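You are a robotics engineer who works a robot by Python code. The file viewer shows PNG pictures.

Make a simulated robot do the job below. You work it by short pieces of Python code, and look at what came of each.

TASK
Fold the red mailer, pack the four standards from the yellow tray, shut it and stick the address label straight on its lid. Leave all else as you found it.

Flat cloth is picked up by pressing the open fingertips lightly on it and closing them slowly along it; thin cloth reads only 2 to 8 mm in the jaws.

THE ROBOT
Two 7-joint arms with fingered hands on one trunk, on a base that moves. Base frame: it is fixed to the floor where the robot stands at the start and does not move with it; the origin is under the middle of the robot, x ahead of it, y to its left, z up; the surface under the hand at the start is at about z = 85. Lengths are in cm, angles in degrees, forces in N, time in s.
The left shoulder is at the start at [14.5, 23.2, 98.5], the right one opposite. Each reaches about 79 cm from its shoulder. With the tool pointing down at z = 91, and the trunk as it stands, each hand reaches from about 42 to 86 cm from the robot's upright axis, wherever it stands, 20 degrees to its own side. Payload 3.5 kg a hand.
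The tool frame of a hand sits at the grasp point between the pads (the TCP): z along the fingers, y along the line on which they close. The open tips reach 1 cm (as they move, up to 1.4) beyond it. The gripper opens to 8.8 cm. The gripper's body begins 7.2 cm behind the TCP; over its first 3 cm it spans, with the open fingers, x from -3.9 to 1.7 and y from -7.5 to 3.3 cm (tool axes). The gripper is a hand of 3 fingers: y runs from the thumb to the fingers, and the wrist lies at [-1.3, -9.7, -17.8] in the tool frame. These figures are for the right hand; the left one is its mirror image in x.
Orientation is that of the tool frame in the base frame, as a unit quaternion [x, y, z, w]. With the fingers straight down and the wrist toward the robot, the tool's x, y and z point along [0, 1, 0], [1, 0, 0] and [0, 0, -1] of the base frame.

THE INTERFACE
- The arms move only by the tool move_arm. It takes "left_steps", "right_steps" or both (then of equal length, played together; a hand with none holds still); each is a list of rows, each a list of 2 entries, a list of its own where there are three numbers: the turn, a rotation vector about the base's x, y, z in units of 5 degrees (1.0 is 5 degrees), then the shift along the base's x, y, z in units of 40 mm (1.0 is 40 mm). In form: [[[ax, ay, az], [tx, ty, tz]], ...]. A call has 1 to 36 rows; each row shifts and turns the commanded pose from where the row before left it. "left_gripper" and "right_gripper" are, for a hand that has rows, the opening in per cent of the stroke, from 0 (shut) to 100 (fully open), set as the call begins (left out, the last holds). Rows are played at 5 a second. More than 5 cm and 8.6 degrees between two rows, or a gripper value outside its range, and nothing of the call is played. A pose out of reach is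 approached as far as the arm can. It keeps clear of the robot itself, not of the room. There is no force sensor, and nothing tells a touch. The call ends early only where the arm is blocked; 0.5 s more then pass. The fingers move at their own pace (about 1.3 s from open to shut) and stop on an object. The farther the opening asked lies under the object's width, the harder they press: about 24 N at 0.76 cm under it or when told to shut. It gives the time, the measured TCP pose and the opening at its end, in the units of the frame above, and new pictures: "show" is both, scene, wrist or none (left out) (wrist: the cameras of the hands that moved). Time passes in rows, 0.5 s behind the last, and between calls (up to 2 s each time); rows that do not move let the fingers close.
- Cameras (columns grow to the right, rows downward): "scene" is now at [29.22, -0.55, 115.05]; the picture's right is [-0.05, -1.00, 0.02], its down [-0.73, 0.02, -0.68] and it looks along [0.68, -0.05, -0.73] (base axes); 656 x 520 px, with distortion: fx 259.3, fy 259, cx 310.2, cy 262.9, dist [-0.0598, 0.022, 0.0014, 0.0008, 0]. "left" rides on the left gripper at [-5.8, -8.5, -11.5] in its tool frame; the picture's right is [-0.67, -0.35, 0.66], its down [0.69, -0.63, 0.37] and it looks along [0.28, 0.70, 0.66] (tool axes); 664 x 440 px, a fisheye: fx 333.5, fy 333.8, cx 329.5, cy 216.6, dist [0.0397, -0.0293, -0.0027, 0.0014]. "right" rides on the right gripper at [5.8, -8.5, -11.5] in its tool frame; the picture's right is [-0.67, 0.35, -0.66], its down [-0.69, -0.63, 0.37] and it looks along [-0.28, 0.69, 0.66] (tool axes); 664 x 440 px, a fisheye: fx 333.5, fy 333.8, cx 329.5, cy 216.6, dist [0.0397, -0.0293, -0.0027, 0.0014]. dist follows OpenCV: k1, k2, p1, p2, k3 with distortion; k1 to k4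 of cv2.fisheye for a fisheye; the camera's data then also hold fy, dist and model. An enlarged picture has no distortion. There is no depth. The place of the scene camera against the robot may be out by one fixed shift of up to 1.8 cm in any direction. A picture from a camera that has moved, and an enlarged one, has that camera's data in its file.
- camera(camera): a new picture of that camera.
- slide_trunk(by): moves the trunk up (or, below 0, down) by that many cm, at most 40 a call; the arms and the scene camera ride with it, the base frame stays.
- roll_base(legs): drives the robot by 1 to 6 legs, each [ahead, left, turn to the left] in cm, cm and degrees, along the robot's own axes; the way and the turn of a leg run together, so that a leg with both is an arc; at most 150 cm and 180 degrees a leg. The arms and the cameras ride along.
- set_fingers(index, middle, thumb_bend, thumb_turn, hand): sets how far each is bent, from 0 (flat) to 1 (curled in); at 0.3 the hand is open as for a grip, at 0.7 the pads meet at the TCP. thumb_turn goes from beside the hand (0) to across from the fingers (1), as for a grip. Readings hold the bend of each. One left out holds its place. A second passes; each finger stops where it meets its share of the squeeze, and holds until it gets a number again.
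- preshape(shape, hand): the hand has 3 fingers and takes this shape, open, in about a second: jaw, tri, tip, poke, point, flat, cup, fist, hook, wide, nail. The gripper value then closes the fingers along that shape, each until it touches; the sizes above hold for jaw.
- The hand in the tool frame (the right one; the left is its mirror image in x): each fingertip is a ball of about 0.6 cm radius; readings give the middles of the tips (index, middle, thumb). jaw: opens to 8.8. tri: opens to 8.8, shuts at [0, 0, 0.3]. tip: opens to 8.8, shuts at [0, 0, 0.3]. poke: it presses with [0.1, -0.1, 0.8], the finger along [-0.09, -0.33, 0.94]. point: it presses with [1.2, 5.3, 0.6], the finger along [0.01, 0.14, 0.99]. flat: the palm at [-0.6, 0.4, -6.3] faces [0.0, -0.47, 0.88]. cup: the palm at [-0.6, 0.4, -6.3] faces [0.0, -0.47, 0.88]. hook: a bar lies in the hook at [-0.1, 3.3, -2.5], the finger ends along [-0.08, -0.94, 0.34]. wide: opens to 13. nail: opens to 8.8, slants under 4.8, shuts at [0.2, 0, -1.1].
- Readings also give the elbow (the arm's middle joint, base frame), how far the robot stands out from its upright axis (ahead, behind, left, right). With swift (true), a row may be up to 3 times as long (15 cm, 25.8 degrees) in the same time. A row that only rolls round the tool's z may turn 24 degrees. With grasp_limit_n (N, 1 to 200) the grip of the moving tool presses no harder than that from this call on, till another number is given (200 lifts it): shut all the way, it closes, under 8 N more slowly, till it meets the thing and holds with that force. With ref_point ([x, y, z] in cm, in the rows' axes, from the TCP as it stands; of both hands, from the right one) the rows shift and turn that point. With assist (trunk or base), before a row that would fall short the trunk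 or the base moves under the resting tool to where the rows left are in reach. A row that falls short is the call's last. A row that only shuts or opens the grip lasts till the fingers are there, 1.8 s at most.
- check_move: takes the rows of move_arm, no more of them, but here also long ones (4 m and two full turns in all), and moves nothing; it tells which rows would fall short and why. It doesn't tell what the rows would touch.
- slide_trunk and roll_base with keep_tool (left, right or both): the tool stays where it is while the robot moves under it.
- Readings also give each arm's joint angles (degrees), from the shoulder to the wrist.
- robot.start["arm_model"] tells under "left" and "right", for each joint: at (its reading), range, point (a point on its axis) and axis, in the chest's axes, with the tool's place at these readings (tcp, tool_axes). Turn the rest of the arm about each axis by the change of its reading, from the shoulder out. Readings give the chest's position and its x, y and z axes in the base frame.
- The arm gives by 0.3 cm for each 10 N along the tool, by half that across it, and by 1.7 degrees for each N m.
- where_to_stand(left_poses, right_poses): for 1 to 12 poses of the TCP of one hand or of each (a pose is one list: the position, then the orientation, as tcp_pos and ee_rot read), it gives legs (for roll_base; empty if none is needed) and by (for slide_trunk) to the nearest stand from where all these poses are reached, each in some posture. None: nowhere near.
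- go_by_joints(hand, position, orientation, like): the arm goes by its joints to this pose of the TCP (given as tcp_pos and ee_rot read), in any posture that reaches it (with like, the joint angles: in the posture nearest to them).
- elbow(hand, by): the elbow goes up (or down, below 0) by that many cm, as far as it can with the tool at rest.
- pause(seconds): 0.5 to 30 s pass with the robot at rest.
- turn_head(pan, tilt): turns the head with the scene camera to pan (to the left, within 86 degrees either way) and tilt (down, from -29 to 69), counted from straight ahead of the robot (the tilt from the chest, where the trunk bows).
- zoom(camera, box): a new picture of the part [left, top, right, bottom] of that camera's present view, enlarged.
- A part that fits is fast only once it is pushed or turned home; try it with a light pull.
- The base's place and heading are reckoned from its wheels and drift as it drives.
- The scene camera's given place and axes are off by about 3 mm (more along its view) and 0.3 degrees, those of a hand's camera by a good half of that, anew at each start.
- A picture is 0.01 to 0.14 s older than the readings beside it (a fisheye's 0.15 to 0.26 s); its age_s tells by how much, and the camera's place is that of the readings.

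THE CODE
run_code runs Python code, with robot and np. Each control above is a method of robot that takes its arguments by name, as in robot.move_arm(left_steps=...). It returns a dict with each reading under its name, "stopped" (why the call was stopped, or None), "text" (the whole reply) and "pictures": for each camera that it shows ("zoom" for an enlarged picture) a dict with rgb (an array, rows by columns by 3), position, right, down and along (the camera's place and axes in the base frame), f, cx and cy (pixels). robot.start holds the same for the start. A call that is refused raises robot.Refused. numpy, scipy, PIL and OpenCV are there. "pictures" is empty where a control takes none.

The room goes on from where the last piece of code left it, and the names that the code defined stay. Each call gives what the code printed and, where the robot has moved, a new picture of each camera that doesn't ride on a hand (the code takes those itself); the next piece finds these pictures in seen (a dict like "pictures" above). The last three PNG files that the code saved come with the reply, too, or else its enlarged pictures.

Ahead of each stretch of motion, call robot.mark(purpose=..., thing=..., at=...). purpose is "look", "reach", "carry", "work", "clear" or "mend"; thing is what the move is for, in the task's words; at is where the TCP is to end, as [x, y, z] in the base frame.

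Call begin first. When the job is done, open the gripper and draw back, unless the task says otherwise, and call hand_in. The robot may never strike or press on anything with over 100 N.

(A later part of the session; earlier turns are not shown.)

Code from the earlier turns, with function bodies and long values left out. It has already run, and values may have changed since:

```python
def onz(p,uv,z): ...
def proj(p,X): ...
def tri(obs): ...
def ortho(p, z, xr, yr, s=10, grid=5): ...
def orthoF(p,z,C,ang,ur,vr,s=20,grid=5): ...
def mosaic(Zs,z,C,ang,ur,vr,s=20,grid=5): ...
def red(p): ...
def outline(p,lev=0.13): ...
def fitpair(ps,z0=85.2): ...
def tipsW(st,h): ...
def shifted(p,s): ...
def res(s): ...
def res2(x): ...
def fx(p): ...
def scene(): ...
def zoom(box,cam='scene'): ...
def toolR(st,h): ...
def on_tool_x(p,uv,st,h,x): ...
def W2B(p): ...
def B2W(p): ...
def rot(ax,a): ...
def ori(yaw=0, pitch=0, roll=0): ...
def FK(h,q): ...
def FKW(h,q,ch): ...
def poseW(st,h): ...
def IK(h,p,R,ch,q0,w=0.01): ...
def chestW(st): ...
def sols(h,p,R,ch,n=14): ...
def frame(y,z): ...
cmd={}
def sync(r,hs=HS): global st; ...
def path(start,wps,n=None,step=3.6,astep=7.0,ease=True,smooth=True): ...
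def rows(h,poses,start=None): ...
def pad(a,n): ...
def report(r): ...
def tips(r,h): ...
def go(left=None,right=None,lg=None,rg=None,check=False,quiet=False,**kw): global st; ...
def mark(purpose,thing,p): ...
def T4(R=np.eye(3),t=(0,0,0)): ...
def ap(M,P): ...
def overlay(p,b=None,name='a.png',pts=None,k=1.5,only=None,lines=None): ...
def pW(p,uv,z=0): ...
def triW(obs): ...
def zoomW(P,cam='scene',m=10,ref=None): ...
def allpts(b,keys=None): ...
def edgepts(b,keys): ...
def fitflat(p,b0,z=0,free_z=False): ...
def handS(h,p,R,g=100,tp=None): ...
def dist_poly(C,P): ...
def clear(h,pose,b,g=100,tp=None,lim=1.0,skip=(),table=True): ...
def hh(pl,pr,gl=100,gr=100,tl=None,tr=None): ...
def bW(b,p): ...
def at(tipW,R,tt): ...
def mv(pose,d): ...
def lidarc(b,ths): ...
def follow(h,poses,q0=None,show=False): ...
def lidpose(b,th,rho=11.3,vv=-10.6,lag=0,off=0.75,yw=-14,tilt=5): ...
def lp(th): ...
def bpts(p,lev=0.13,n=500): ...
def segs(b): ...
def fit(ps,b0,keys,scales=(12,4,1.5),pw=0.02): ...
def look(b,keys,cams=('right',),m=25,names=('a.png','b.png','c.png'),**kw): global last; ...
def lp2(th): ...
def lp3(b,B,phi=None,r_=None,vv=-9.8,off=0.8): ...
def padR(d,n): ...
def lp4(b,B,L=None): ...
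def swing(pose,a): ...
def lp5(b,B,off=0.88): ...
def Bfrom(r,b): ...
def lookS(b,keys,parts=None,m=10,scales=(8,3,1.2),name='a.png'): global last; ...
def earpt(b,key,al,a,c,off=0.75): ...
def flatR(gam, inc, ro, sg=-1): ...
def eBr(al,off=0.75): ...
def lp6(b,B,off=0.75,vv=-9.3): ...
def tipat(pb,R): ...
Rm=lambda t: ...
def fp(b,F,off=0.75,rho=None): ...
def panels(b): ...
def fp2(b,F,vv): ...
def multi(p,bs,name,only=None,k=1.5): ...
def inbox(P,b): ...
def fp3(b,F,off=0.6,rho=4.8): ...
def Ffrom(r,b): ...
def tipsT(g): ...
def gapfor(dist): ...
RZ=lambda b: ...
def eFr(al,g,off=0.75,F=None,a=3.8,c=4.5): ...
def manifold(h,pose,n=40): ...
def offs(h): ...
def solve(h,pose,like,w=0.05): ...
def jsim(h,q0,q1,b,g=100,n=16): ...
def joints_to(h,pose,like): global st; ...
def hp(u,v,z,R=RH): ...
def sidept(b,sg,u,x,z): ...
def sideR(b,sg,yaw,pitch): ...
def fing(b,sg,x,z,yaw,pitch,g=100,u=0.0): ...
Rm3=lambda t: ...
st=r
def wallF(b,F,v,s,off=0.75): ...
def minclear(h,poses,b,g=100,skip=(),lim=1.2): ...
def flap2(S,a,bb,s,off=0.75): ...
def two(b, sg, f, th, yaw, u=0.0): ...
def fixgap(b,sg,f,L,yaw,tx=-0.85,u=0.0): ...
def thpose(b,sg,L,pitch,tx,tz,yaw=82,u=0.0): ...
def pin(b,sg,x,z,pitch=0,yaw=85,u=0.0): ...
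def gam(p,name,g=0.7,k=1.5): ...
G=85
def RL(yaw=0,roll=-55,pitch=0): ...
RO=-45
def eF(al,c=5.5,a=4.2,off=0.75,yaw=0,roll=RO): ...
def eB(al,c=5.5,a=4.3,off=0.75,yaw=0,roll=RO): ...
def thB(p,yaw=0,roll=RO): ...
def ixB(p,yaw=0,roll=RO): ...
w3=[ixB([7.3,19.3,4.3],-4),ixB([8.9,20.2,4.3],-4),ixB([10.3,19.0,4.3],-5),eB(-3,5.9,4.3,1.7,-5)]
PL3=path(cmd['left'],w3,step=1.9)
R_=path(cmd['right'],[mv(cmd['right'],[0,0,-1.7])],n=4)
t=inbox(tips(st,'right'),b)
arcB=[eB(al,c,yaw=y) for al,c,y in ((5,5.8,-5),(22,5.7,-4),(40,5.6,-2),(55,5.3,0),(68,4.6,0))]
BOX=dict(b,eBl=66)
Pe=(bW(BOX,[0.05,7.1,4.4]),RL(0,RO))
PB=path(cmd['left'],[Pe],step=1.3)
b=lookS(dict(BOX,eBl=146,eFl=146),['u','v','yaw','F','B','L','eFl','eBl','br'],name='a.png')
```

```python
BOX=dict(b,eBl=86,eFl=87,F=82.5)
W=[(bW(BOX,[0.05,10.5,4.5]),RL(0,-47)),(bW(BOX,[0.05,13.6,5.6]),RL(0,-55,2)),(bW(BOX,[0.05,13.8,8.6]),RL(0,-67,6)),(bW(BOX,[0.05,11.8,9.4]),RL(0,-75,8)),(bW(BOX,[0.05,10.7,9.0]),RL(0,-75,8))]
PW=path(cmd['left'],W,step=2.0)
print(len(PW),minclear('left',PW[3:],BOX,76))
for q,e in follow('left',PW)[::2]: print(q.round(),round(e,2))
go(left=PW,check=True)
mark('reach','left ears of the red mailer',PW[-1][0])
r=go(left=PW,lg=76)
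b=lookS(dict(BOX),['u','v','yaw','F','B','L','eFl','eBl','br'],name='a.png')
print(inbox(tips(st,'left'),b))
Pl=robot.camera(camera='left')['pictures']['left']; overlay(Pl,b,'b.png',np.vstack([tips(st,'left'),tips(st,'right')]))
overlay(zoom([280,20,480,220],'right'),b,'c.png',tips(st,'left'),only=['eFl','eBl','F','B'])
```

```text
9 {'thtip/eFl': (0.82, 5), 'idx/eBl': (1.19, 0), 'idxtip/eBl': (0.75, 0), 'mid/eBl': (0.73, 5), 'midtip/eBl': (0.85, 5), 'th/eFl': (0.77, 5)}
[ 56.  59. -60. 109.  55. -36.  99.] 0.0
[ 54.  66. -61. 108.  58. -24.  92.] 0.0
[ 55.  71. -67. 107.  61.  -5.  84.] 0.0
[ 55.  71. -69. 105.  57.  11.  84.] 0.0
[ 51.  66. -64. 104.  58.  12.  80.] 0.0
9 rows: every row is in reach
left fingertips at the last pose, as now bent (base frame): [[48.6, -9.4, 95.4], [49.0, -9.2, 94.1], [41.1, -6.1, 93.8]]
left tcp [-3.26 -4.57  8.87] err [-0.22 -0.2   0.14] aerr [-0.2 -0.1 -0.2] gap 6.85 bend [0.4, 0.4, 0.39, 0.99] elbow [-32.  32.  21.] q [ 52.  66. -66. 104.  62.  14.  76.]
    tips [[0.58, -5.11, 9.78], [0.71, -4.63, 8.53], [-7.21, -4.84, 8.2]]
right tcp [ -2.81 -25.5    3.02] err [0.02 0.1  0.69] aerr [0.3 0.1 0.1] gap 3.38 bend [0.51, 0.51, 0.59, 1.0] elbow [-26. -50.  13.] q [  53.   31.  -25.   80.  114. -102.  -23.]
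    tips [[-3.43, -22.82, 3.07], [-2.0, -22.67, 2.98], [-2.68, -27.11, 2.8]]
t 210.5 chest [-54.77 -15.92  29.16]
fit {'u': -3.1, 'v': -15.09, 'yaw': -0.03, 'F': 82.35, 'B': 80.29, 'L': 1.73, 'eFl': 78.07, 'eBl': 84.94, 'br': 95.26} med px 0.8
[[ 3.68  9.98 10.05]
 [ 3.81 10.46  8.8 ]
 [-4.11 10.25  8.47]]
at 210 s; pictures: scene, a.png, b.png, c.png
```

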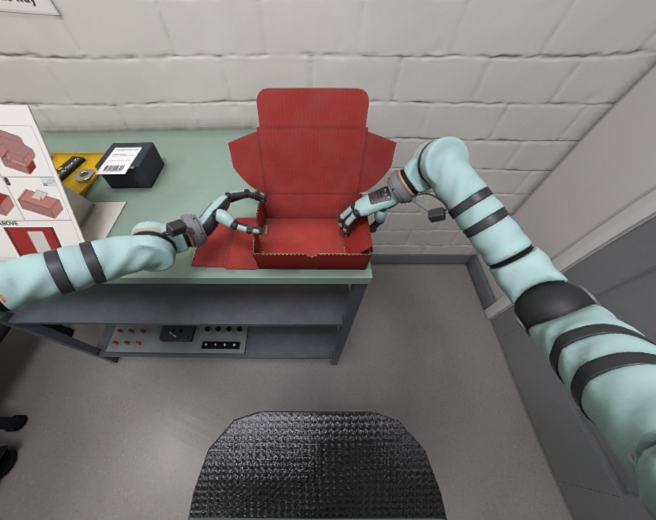

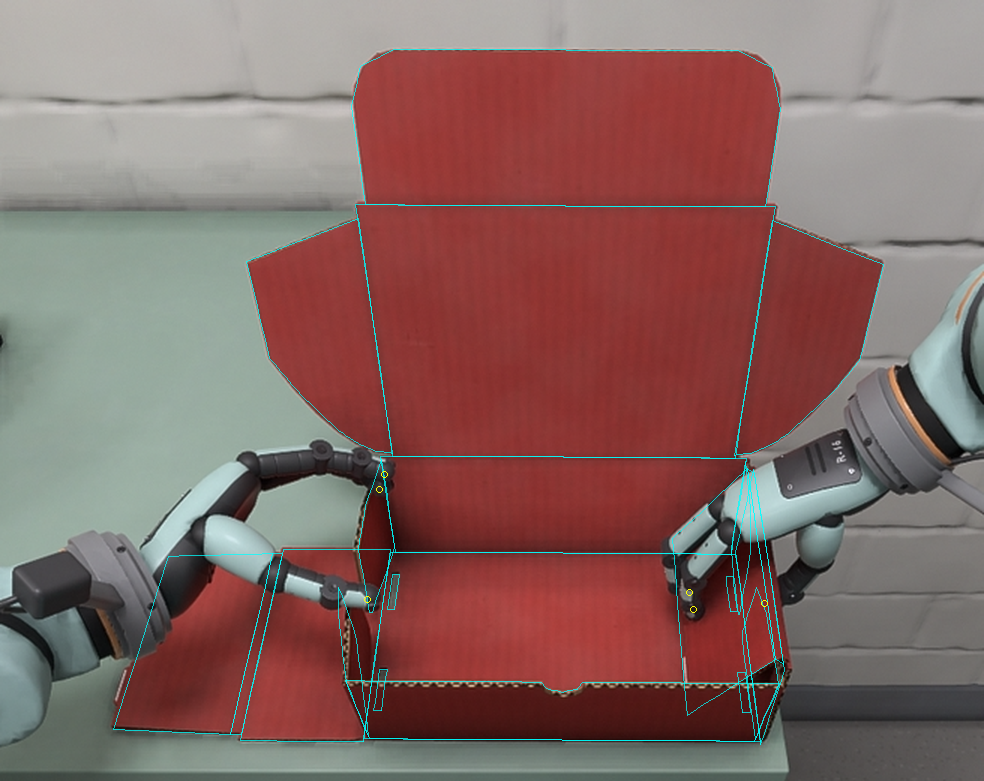

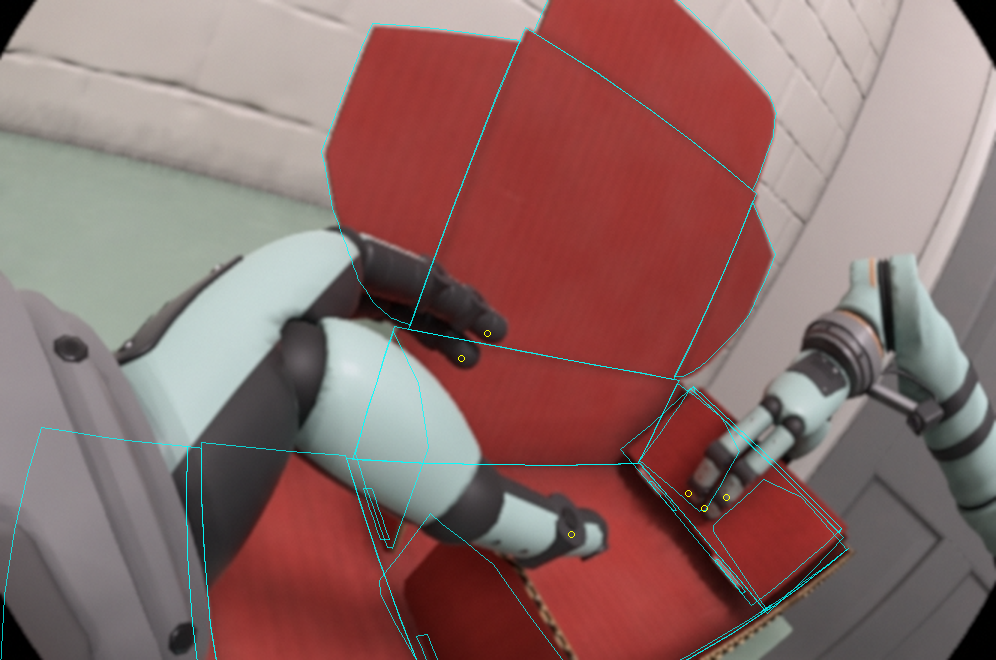

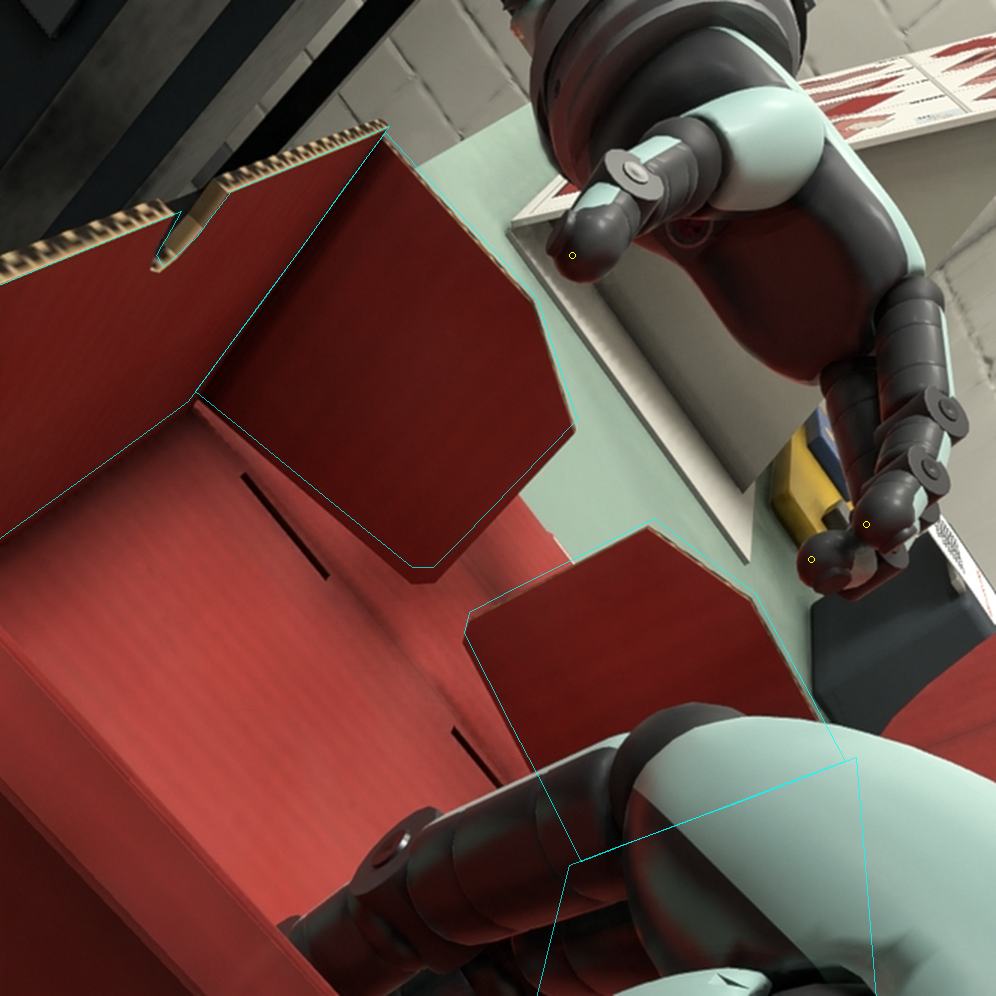

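```python
BOX=dict(b,eFl=85,eBl=85)
Pp=(bW(BOX,[0.25,10.85,7.65]),RL(0,-75,8))
PW=path(cmd['left'],[Pp],n=3)
pr=poseW(st,'right'); R_=[(pr[0]+[0,0,-0.1],cmd['right'][1])]
mark('work','left ears of the red mailer',Pp[0])
r=go(left=PW,right=R_,rg=47)
b=lookS(dict(BOX,F=85,B=84),['u','v','yaw','F','B','L','br'],name='a.png')
print(inbox(tips(st,'left'),b))
overlay(zoom([280,20,480,220],'right'),b,'c.png',tips(st,'left'),only=['eFl','eBl','F','B'])
```

```text
left tcp [-2.89 -4.36  7.45] err [-0.05 -0.13  0.07] aerr [-0.1 -0.1 -0.1] gap 6.85 bend [0.4, 0.4, 0.39, 0.98] elbow [-32.  31.  21.] q [ 53.  65. -69. 102.  60.  16.  76.]
    tips [[0.95, -4.89, 8.36], [1.07, -4.41, 7.11], [-6.87, -4.67, 6.9]]
right tcp [ -2.75 -25.5    2.91] err [ 0.06  0.   -0.01] aerr [ 0. -0. -0.] gap 4.25 bend [0.47, 0.47, 0.55, 1.0] elbow [-26. -50.  13.] q [  53.   31.  -25.   80.  114. -103.  -23.]
    tips [[-3.3, -22.37, 2.98], [-1.85, -22.25, 2.98], [-2.68, -27.49, 2.43]]
t 211.5 chest [-54.52 -15.94  29.2 ]
fit {'u': -3.08, 'v': -15.07, 'yaw': -0.02, 'F': 81.76, 'B': 80.39, 'L': 1.63, 'br': 93.14} med px 0.87
[[ 4.02 10.18  8.63]
 [ 4.14 10.66  7.38]
 [-3.8  10.4   7.17]]
at 211 s; pictures: scene, a.png, c.png
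```

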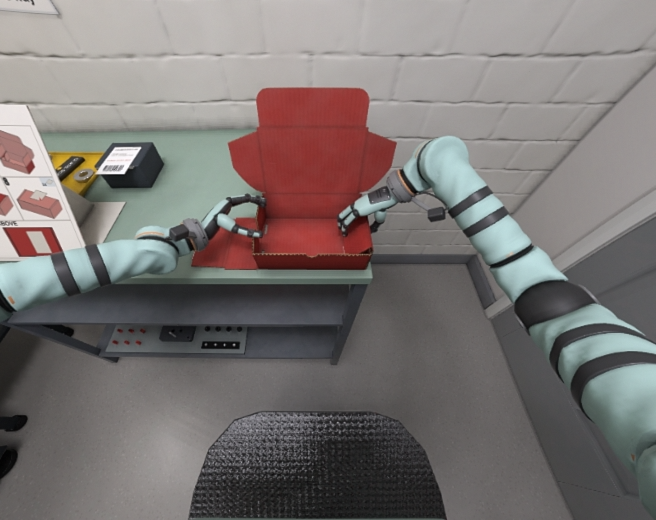

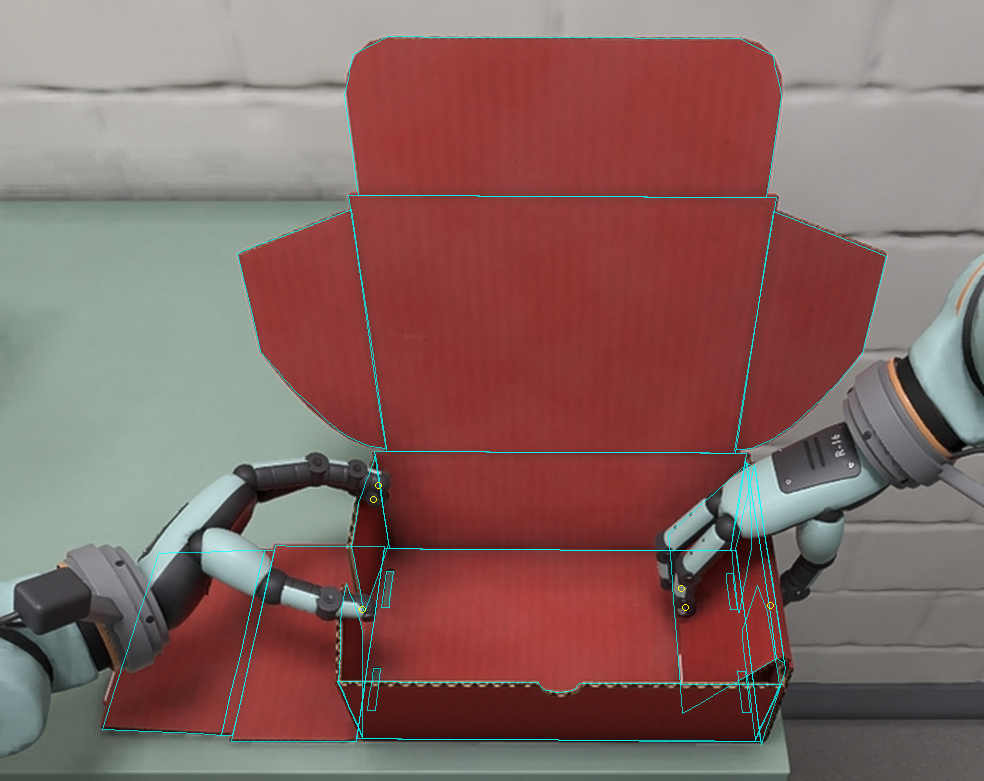

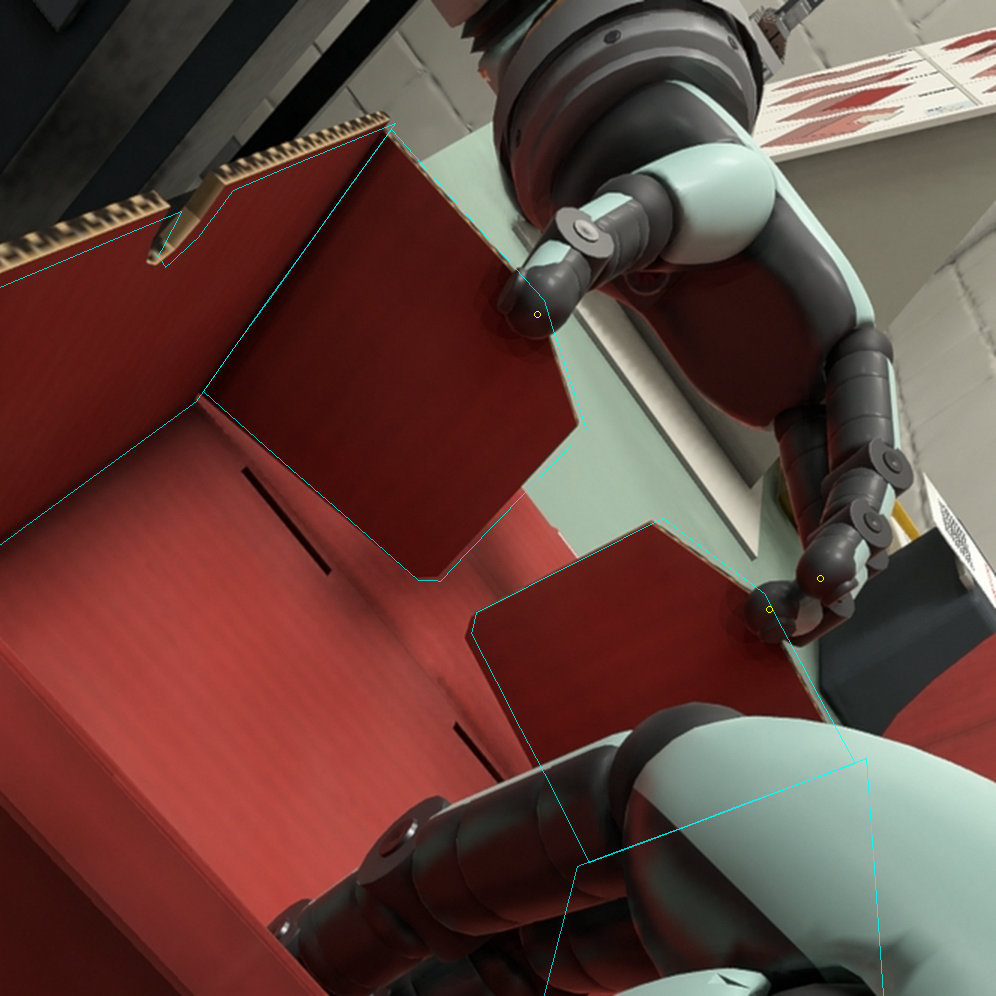

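```python
Pp=(bW(BOX,[0.2,10.85,7.2]),RL(0,-75,8))
r=go(left=[Pp])
b=lookS(dict(BOX,F=84,B=82),['u','v','yaw','F','B','L','br'],name='a.png')
print(inbox(tips(st,'left'),b))
overlay(zoom([280,20,480,220],'right'),b,'c.png',tips(st,'left'),only=['eFl','eBl','F','B'])
```

```text
left tcp [-2.88 -4.5   7.27] err [ 0.02 -0.26  0.34] aerr [-0.1 -0.1 -0.2] gap 6.43 bend [0.4, 0.39, 0.42, 0.98] elbow [-32.  31.  21.] q [ 52.  65. -69. 102.  59.  17.  76.]
    tips [[0.96, -5.03, 8.18], [1.26, -4.55, 6.86], [-6.51, -4.78, 6.98]]
right tcp [ -2.75 -25.5    2.89] err [ 0.05  0.   -0.03] aerr [ 0. -0. -0.] gap 4.33 bend [0.47, 0.47, 0.54, 1.0] elbow [-26. -50.  13.] q [  53.   31.  -25.   80.  114. -103.  -23.]
    tips [[-3.31, -22.37, 2.96], [-1.86, -22.25, 2.96], [-2.66, -27.44, 2.61]]
t 212.2 chest [-54.54 -15.95  29.21]
fit {'u': -3.1, 'v': -15.07, 'yaw': -0.04, 'F': 84.2, 'B': 80.25, 'L': 1.81, 'br': 93.4} med px 0.85
[[ 4.05 10.05  8.45]
 [ 4.35 10.53  7.13]
 [-3.42 10.29  7.25]]
at 212 s; pictures: scene, a.png, c.png
```

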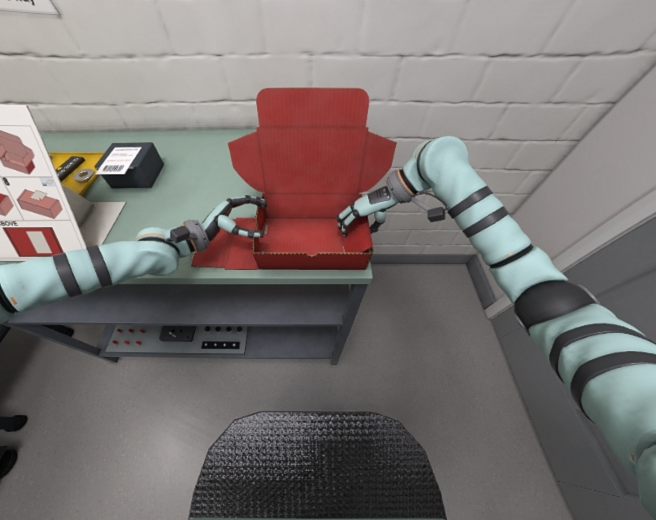

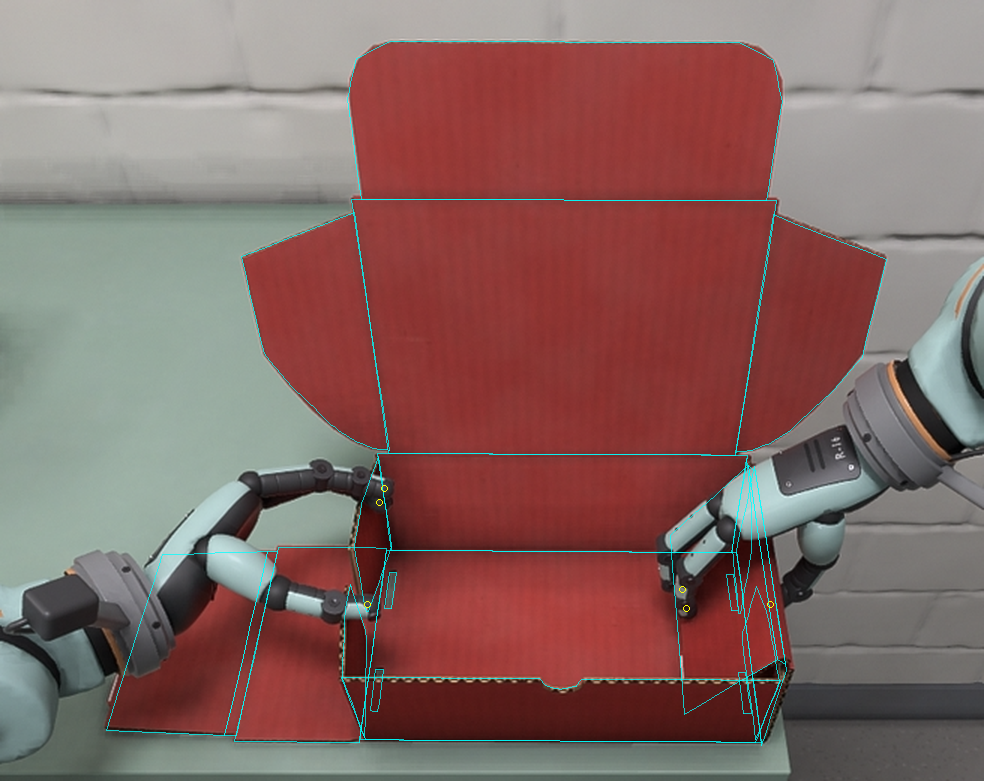

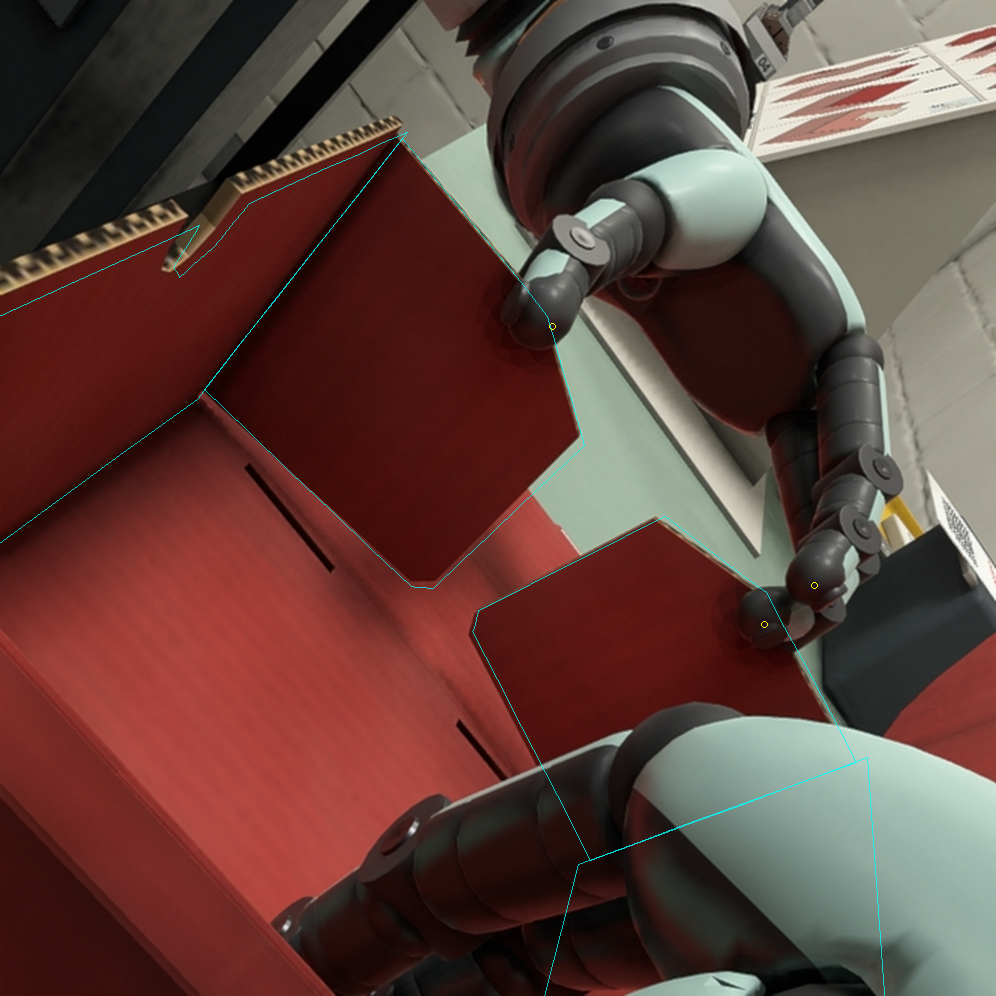

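```python
Pp=(bW(BOX,[0.0,10.9,6.6]),RL(0,-75,8))
r=go(left=[(bW(BOX,[0.1,10.9,6.8]),RL(0,-75,8)),Pp],lg=52)
b=lookS(dict(BOX,F=88,B=87),['u','v','yaw','F','B','L','br'],name='a.png')
print(inbox(tips(st,'left'),b))
overlay(zoom([280,20,480,220],'right'),b,'c.png',tips(st,'left'),only=['eFl','eBl','F','B'])
```

```text
left tcp [-3.19 -4.18  6.61] err [-0.09  0.    0.28] aerr [-0.1 -0.2 -0.1] gap 3.52 bend [0.57, 0.51, 0.58, 1.0] elbow [-32.  31.  20.] q [ 52.  65. -69. 101.  59.  18.  75.]
    tips [[-1.14, -4.61, 7.25], [-0.43, -4.31, 6.14], [-4.75, -4.39, 6.52]]
right tcp [ -2.8  -25.44   2.87] err [ 0.    0.07 -0.05] aerr [ 0. -0. -0.] gap 4.37 bend [0.48, 0.49, 0.53, 1.0] elbow [-26. -50.  13.] q [  53.   31.  -25.   80.  114. -103.  -23.]
    tips [[-3.45, -22.38, 2.72], [-1.93, -22.5, 2.74], [-2.55, -28.06, 2.33]]
t 213.1 chest [-54.61 -15.87  29.11]
fit {'u': -3.09, 'v': -15.09, 'yaw': 0.03, 'F': 83.81, 'B': 90.74, 'L': 0.99, 'br': 91.64} med px 0.93
[[ 1.96 10.48  7.52]
 [ 2.67 10.78  6.41]
 [-1.65 10.7   6.79]]
at 213 s; pictures: scene, a.png, c.png
```

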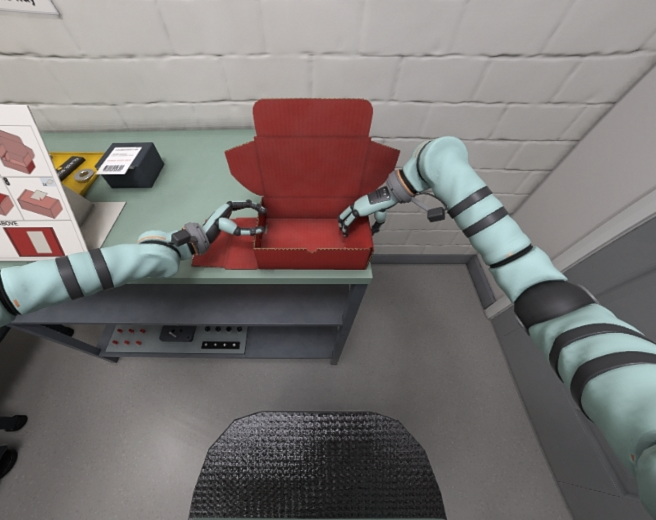

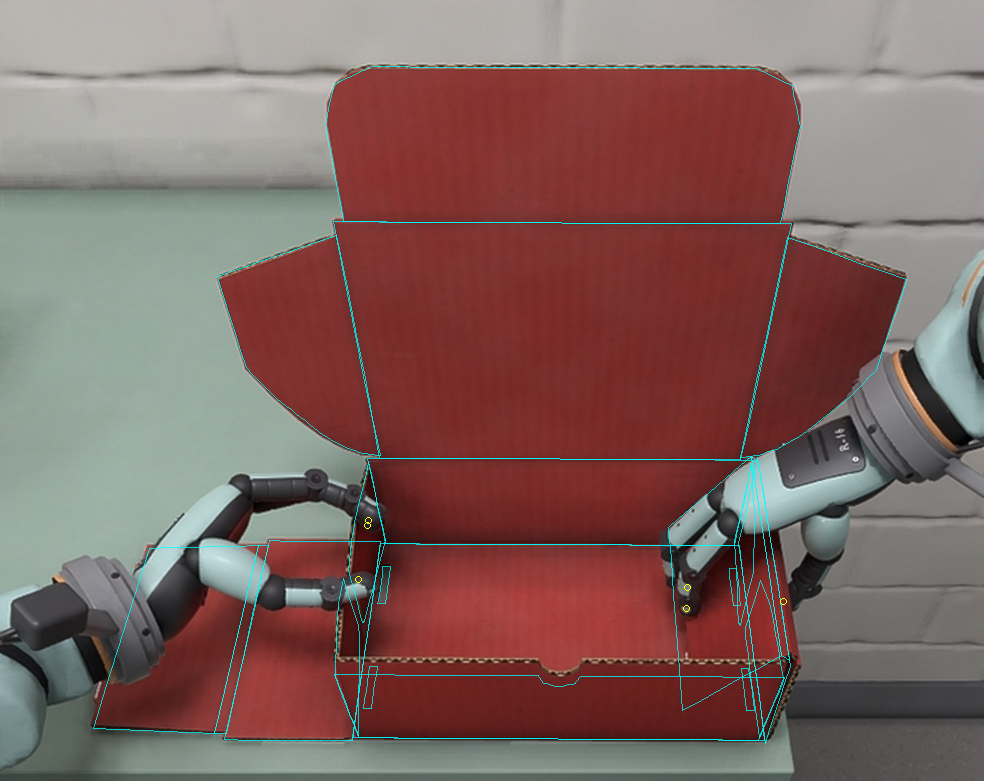

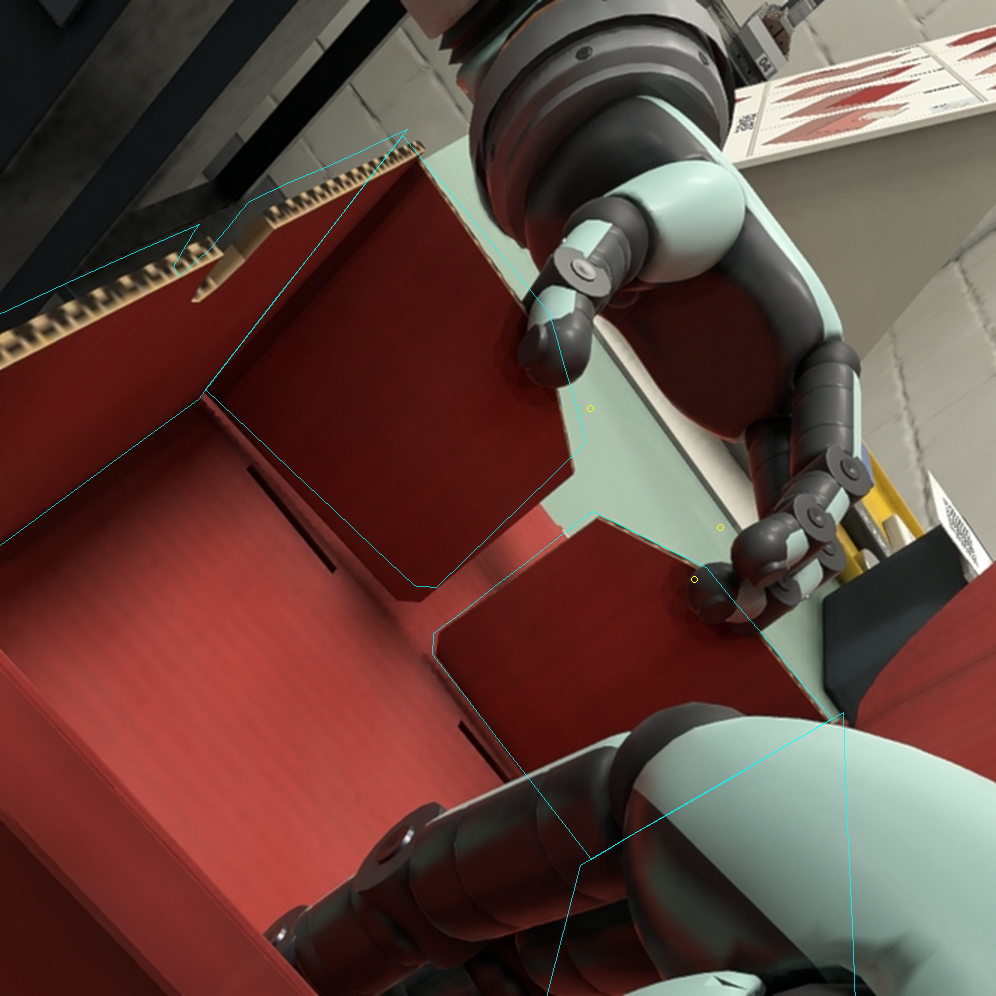

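```python
BOX=dict(b,F=90,B=90.5)
Z=zoomW(np.array([bW(BOX,[-9,-14,0]),bW(BOX,[-9,-14,8]),bW(BOX,[9,-14,8]),bW(BOX,[9,-3,8]),bW(BOX,[-9,-3,0])]),m=5)
Pr=robot.camera(camera='right')['pictures']['right']; Pl=robot.camera(camera='left')['pictures']['left']
bb=fit([Z,Pr,Pl],dict(BOX,Sr=82,ar=60,br=88),['Sr','br','F'],scales=(5,2,1))
overlay(Z,bb,'a.png',tips(st,'right'),only=['br','ar','Sr','F','B']); overlay(Pr,bb,'b.png',tips(st,'right'),only=['br','ar','Sr','F','B']); overlay(zoom([400,220,660,420],'left'),bb,'c.png',tips(st,'right'),only=['br','ar','Sr','F','B'])
```

```text
fit {'Sr': 82.59, 'br': 92.02, 'F': 90.54} med px 5.3
at 213 s; pictures: a.png, b.png, c.png
```

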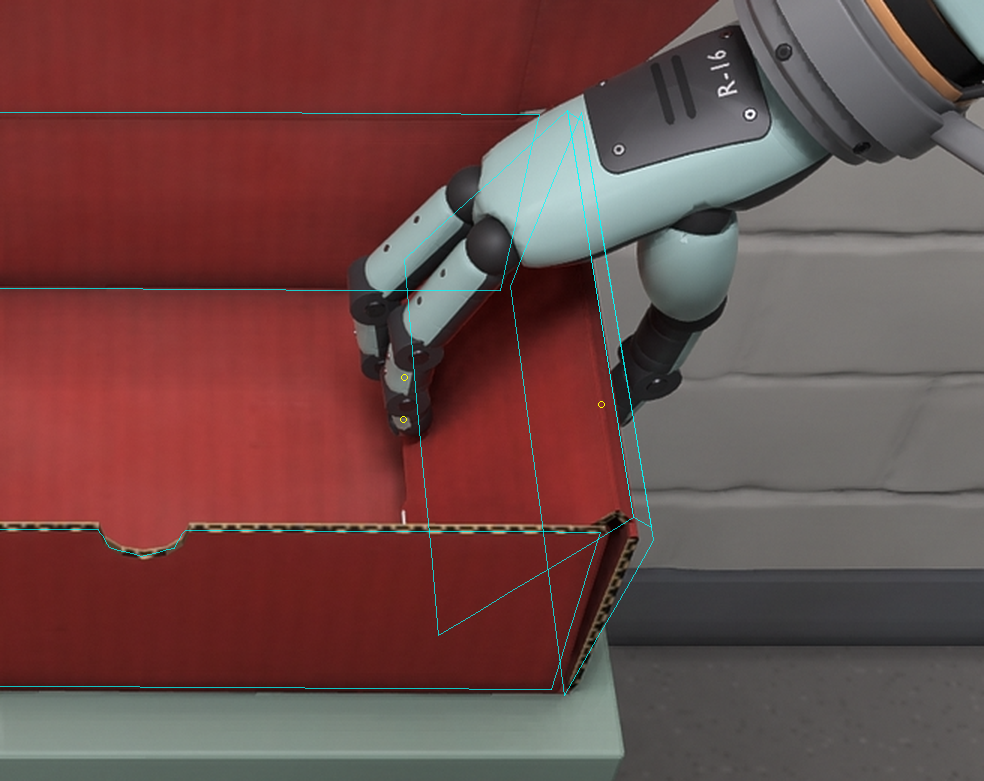

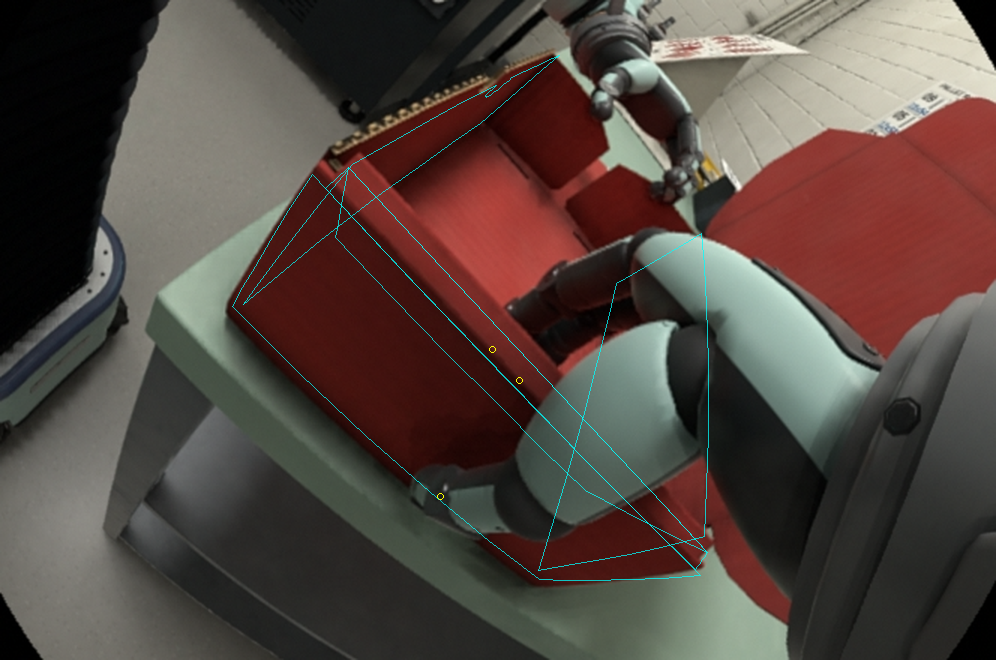

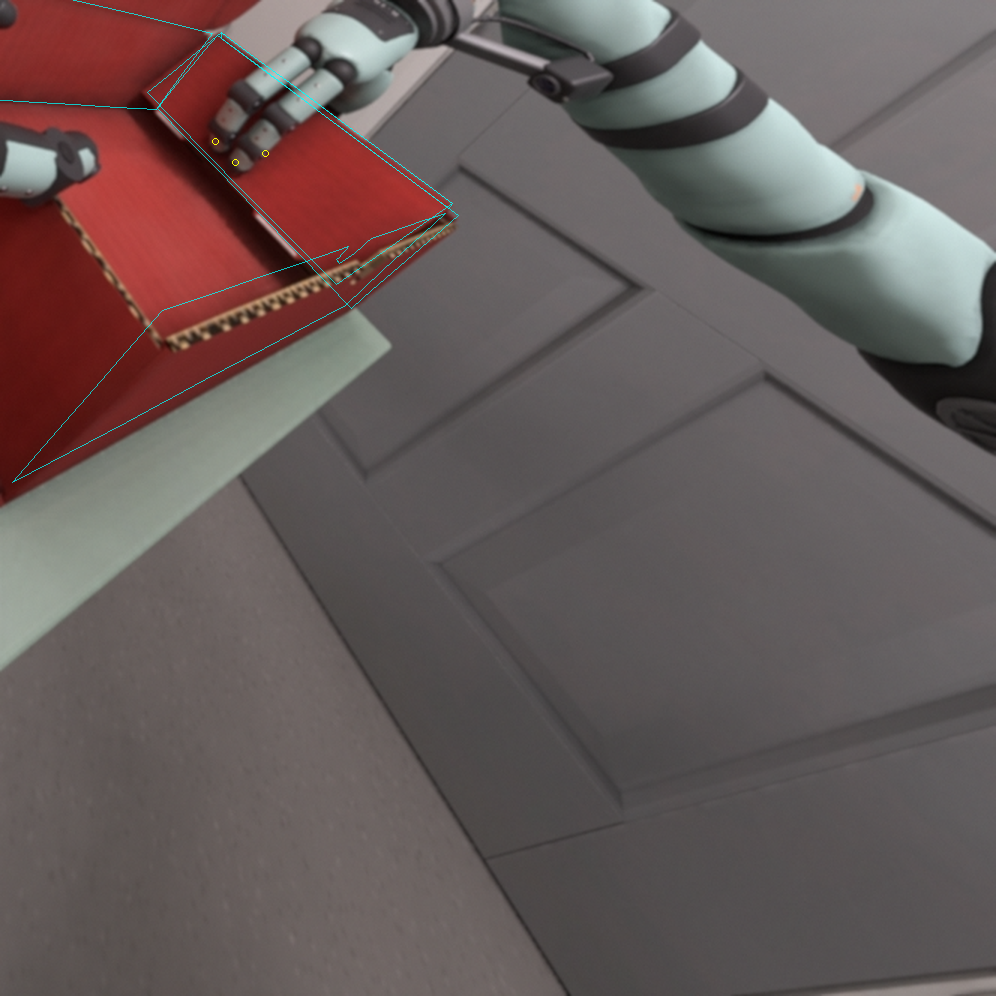

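```python
print(inbox(cmd['right'][0],BOX)+[0,11.48,0])
PB=[pin(BOX,-1,0.85,3.15,3,91,0.25),pin(BOX,-1,0.6,3.1,1,90.5,0.25),pin(BOX,-1,0.45,3.05,0,90,0.25)]
mark('work','right inner wall of the red mailer',PB[-1][0])
r=go(right=PB+[PB[-1]]*3,rg=0)
def side_look(sg=-1,h='right',keys=('F','B'),bb=None):
    bb=bb or BOX
    t=inbox(tips(st,h),bb); print(np.c_[t[:,0],11.48-sg*t[:,1],t[:,2]].round(2))
    Z=zoomW(np.array([bW(bb,[-9,sg*14,0]),bW(bb,[-9,sg*14,8]),bW(bb,[9,sg*14,8]),bW(bb,[9,sg*3,8]),bW(bb,[-9,sg*3,0])]),m=5); gam(Z,'a.png',0.85)
    o='left' if h=='right' else 'right'
    Zo=zoomW(np.array([bW(bb,[u,sg*v,z]) for u in (-7.5,7.5) for v in (7,12) for z in (0,7.5)]),cam=o,m=5); gam(Zo,'b.png',0.75)
    gam(robot.camera(camera=h)['pictures'][h],'c.png',0.9)
side_look()
```

```text
[0.28 1.07 3.19]
left tcp [-2.89 -4.39  6.95] err [ 0.21 -0.21  0.62] aerr [-0.3  0.1 -0.1] gap 4.89 bend [0.49, 0.48, 0.45, 0.98] elbow [-32.  32.  21.] q [ 52.  65. -69. 101.  59.  18.  76.]
    tips [[-0.03, -4.78, 7.7], [0.15, -4.5, 6.35], [-5.82, -4.73, 6.68]]
right tcp [ -2.87 -26.21   2.84] err [-0.03 -0.09  0.06] aerr [-0.1  0.3 -0.1] gap 3.21 bend [0.47, 0.47, 0.66, 1.0] elbow [-26. -50.  13.] q [  54.   32.  -26.   82.  111. -104.  -18.]
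    tips [[-3.36, -23.16, 2.48], [-1.79, -23.07, 2.47], [-2.87, -27.49, 2.56]]
t 214.8 chest [-54.63 -15.85  29.23]
[[-0.27  3.41  2.75]
 [ 1.3   3.5   2.74]
 [ 0.22 -0.92  2.83]]
at 215 s; pictures: scene, a.png, b.png, c.png
```

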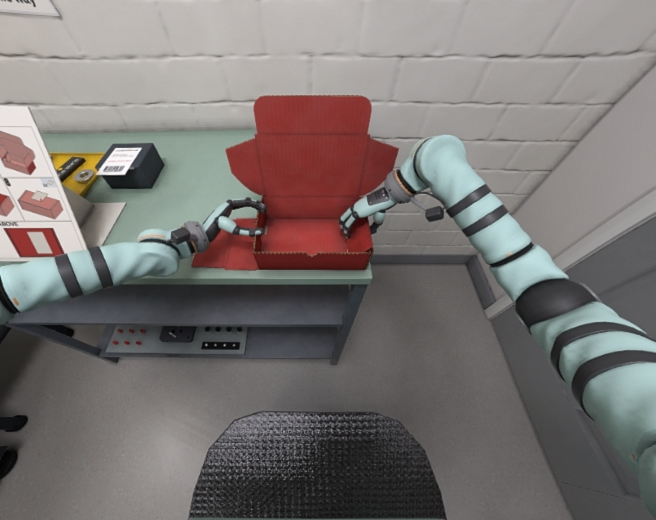

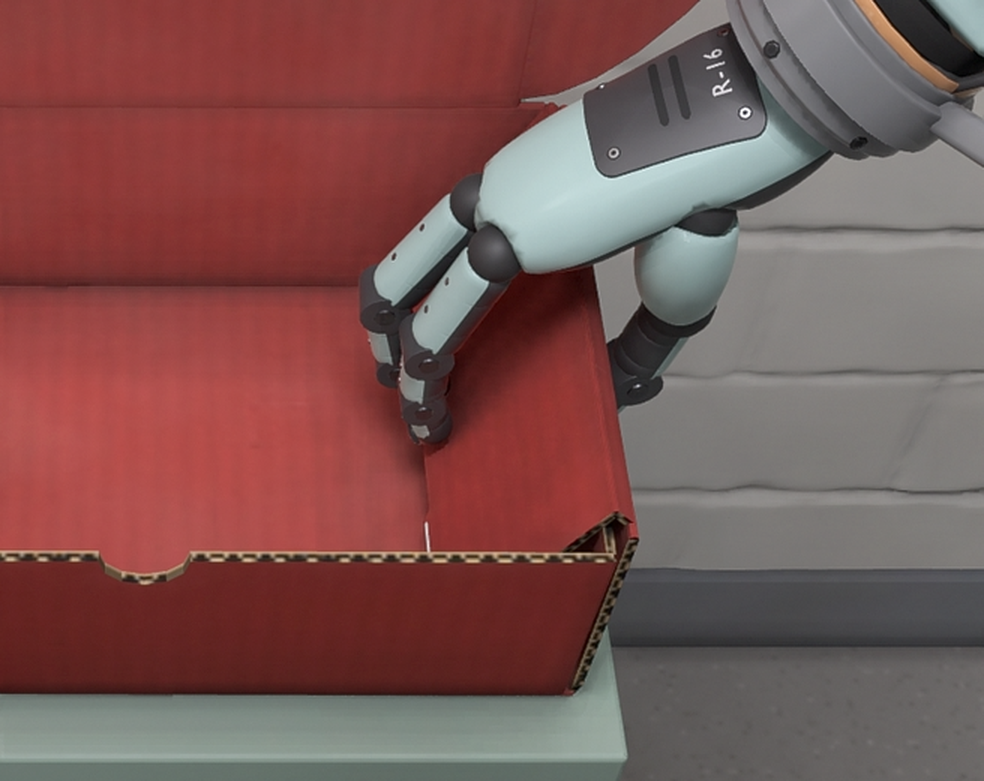

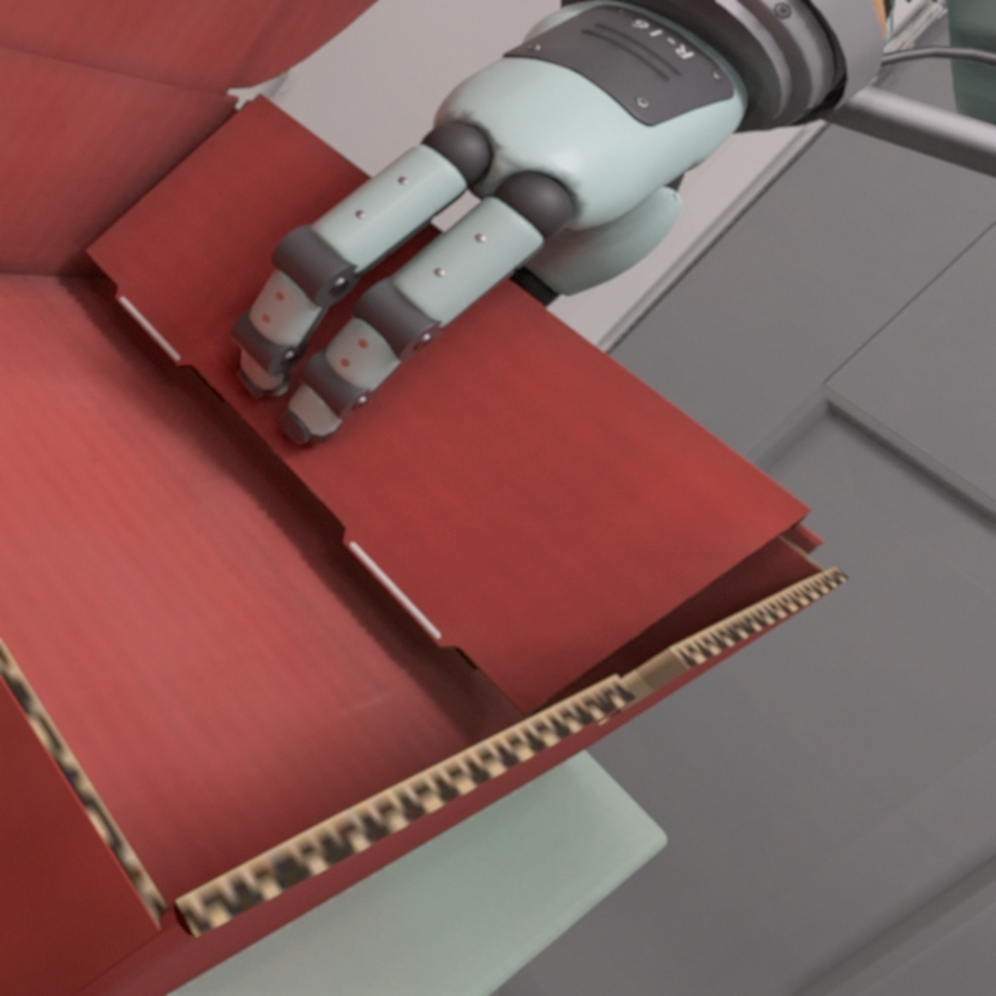

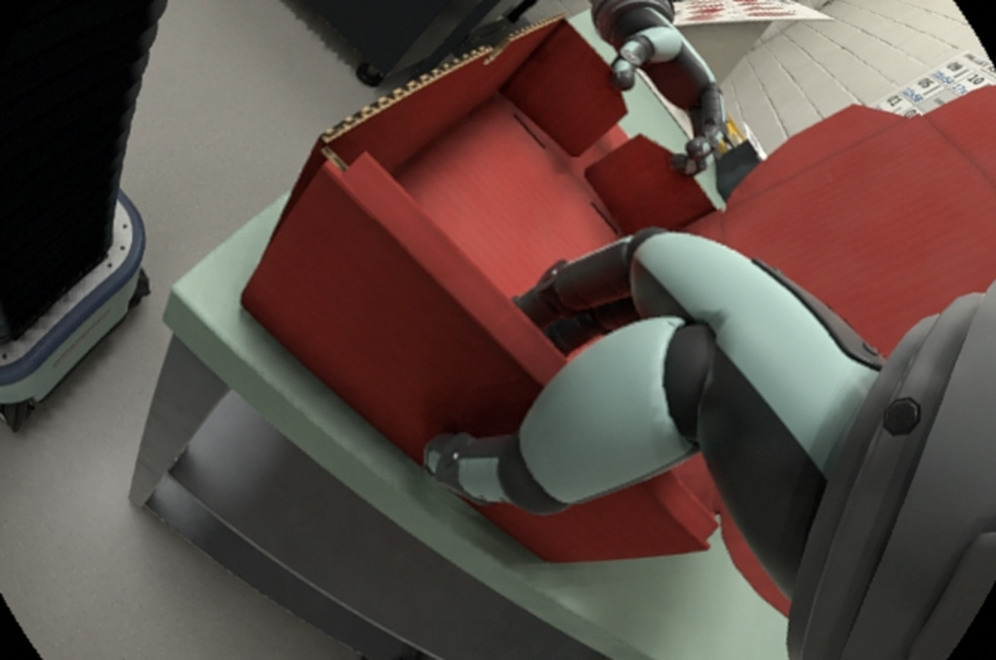

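```python
r=go(left=[(bW(BOX,[0.1,11.0,6.65]),RL(0,-75,8))],right=[pin(BOX,-1,0.6,3.1,0,90,0.25)],lg=42)
r=robot.set_fingers(index=0.72,middle=0.72,hand='right'); st=r; report(r)
side_look()
```

```text
left tcp [-2.95 -4.48  6.97] err [ 0.05 -0.38  0.59] aerr [-0.1  0.3 -0.3] gap 5.24 bend [0.49, 0.5, 0.38, 0.98] elbow [-32.  32.  21.] q [ 53.  65. -70. 101.  59.  18.  77.]
    tips [[-0.09, -4.87, 7.71], [-0.05, -4.58, 6.4], [-6.22, -4.63, 6.52]]
right tcp [ -2.85 -26.17   2.77] err [-0.01 -0.2  -0.06] aerr [-0.   0.2 -0.1] gap 2.02 bend [0.6, 0.59, 0.78, 1.0] elbow [-26. -50.  13.] q [  54.   31.  -26.   82.  110. -104.  -18.]
    tips [[-3.38, -24.47, 2.58], [-1.95, -24.33, 2.73], [-2.97, -25.92, 2.98]]
t 215.5 chest [-54.6  -16.15  29.27]
left tcp [-3.   -4.31  7.03] err [-0.   -0.22  0.65] aerr [-0.3  0.3 -0.3] gap 5.03 bend [0.49, 0.49, 0.42, 0.99] elbow [-32.  32.  21.] q [ 53.  65. -70. 101.  59.  17.  77.]
    tips [[-0.14, -4.7, 7.77], [0.01, -4.39, 6.48], [-5.92, -4.26, 6.6]]
right tcp [ -2.95 -26.09   2.81] err [-0.11 -0.12 -0.02] aerr [ 0.2  0.2 -0.1] gap 0.33 bend [0.58, 0.58, 0.73, 1.0] elbow [-26. -50.  13.] q [  54.   31.  -26.   82.  110. -104.  -18.]
    tips [[-3.67, -24.48, 2.28], [-1.86, -24.33, 2.21], [-2.98, -26.09, 2.84]]
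t 216.5 chest [-54.78 -15.97  29.24]
[[-0.58  2.09  2.55]
 [ 1.23  2.24  2.48]
 [ 0.11  0.48  3.11]]
at 217 s; pictures: scene, a.png, b.png, c.png
```

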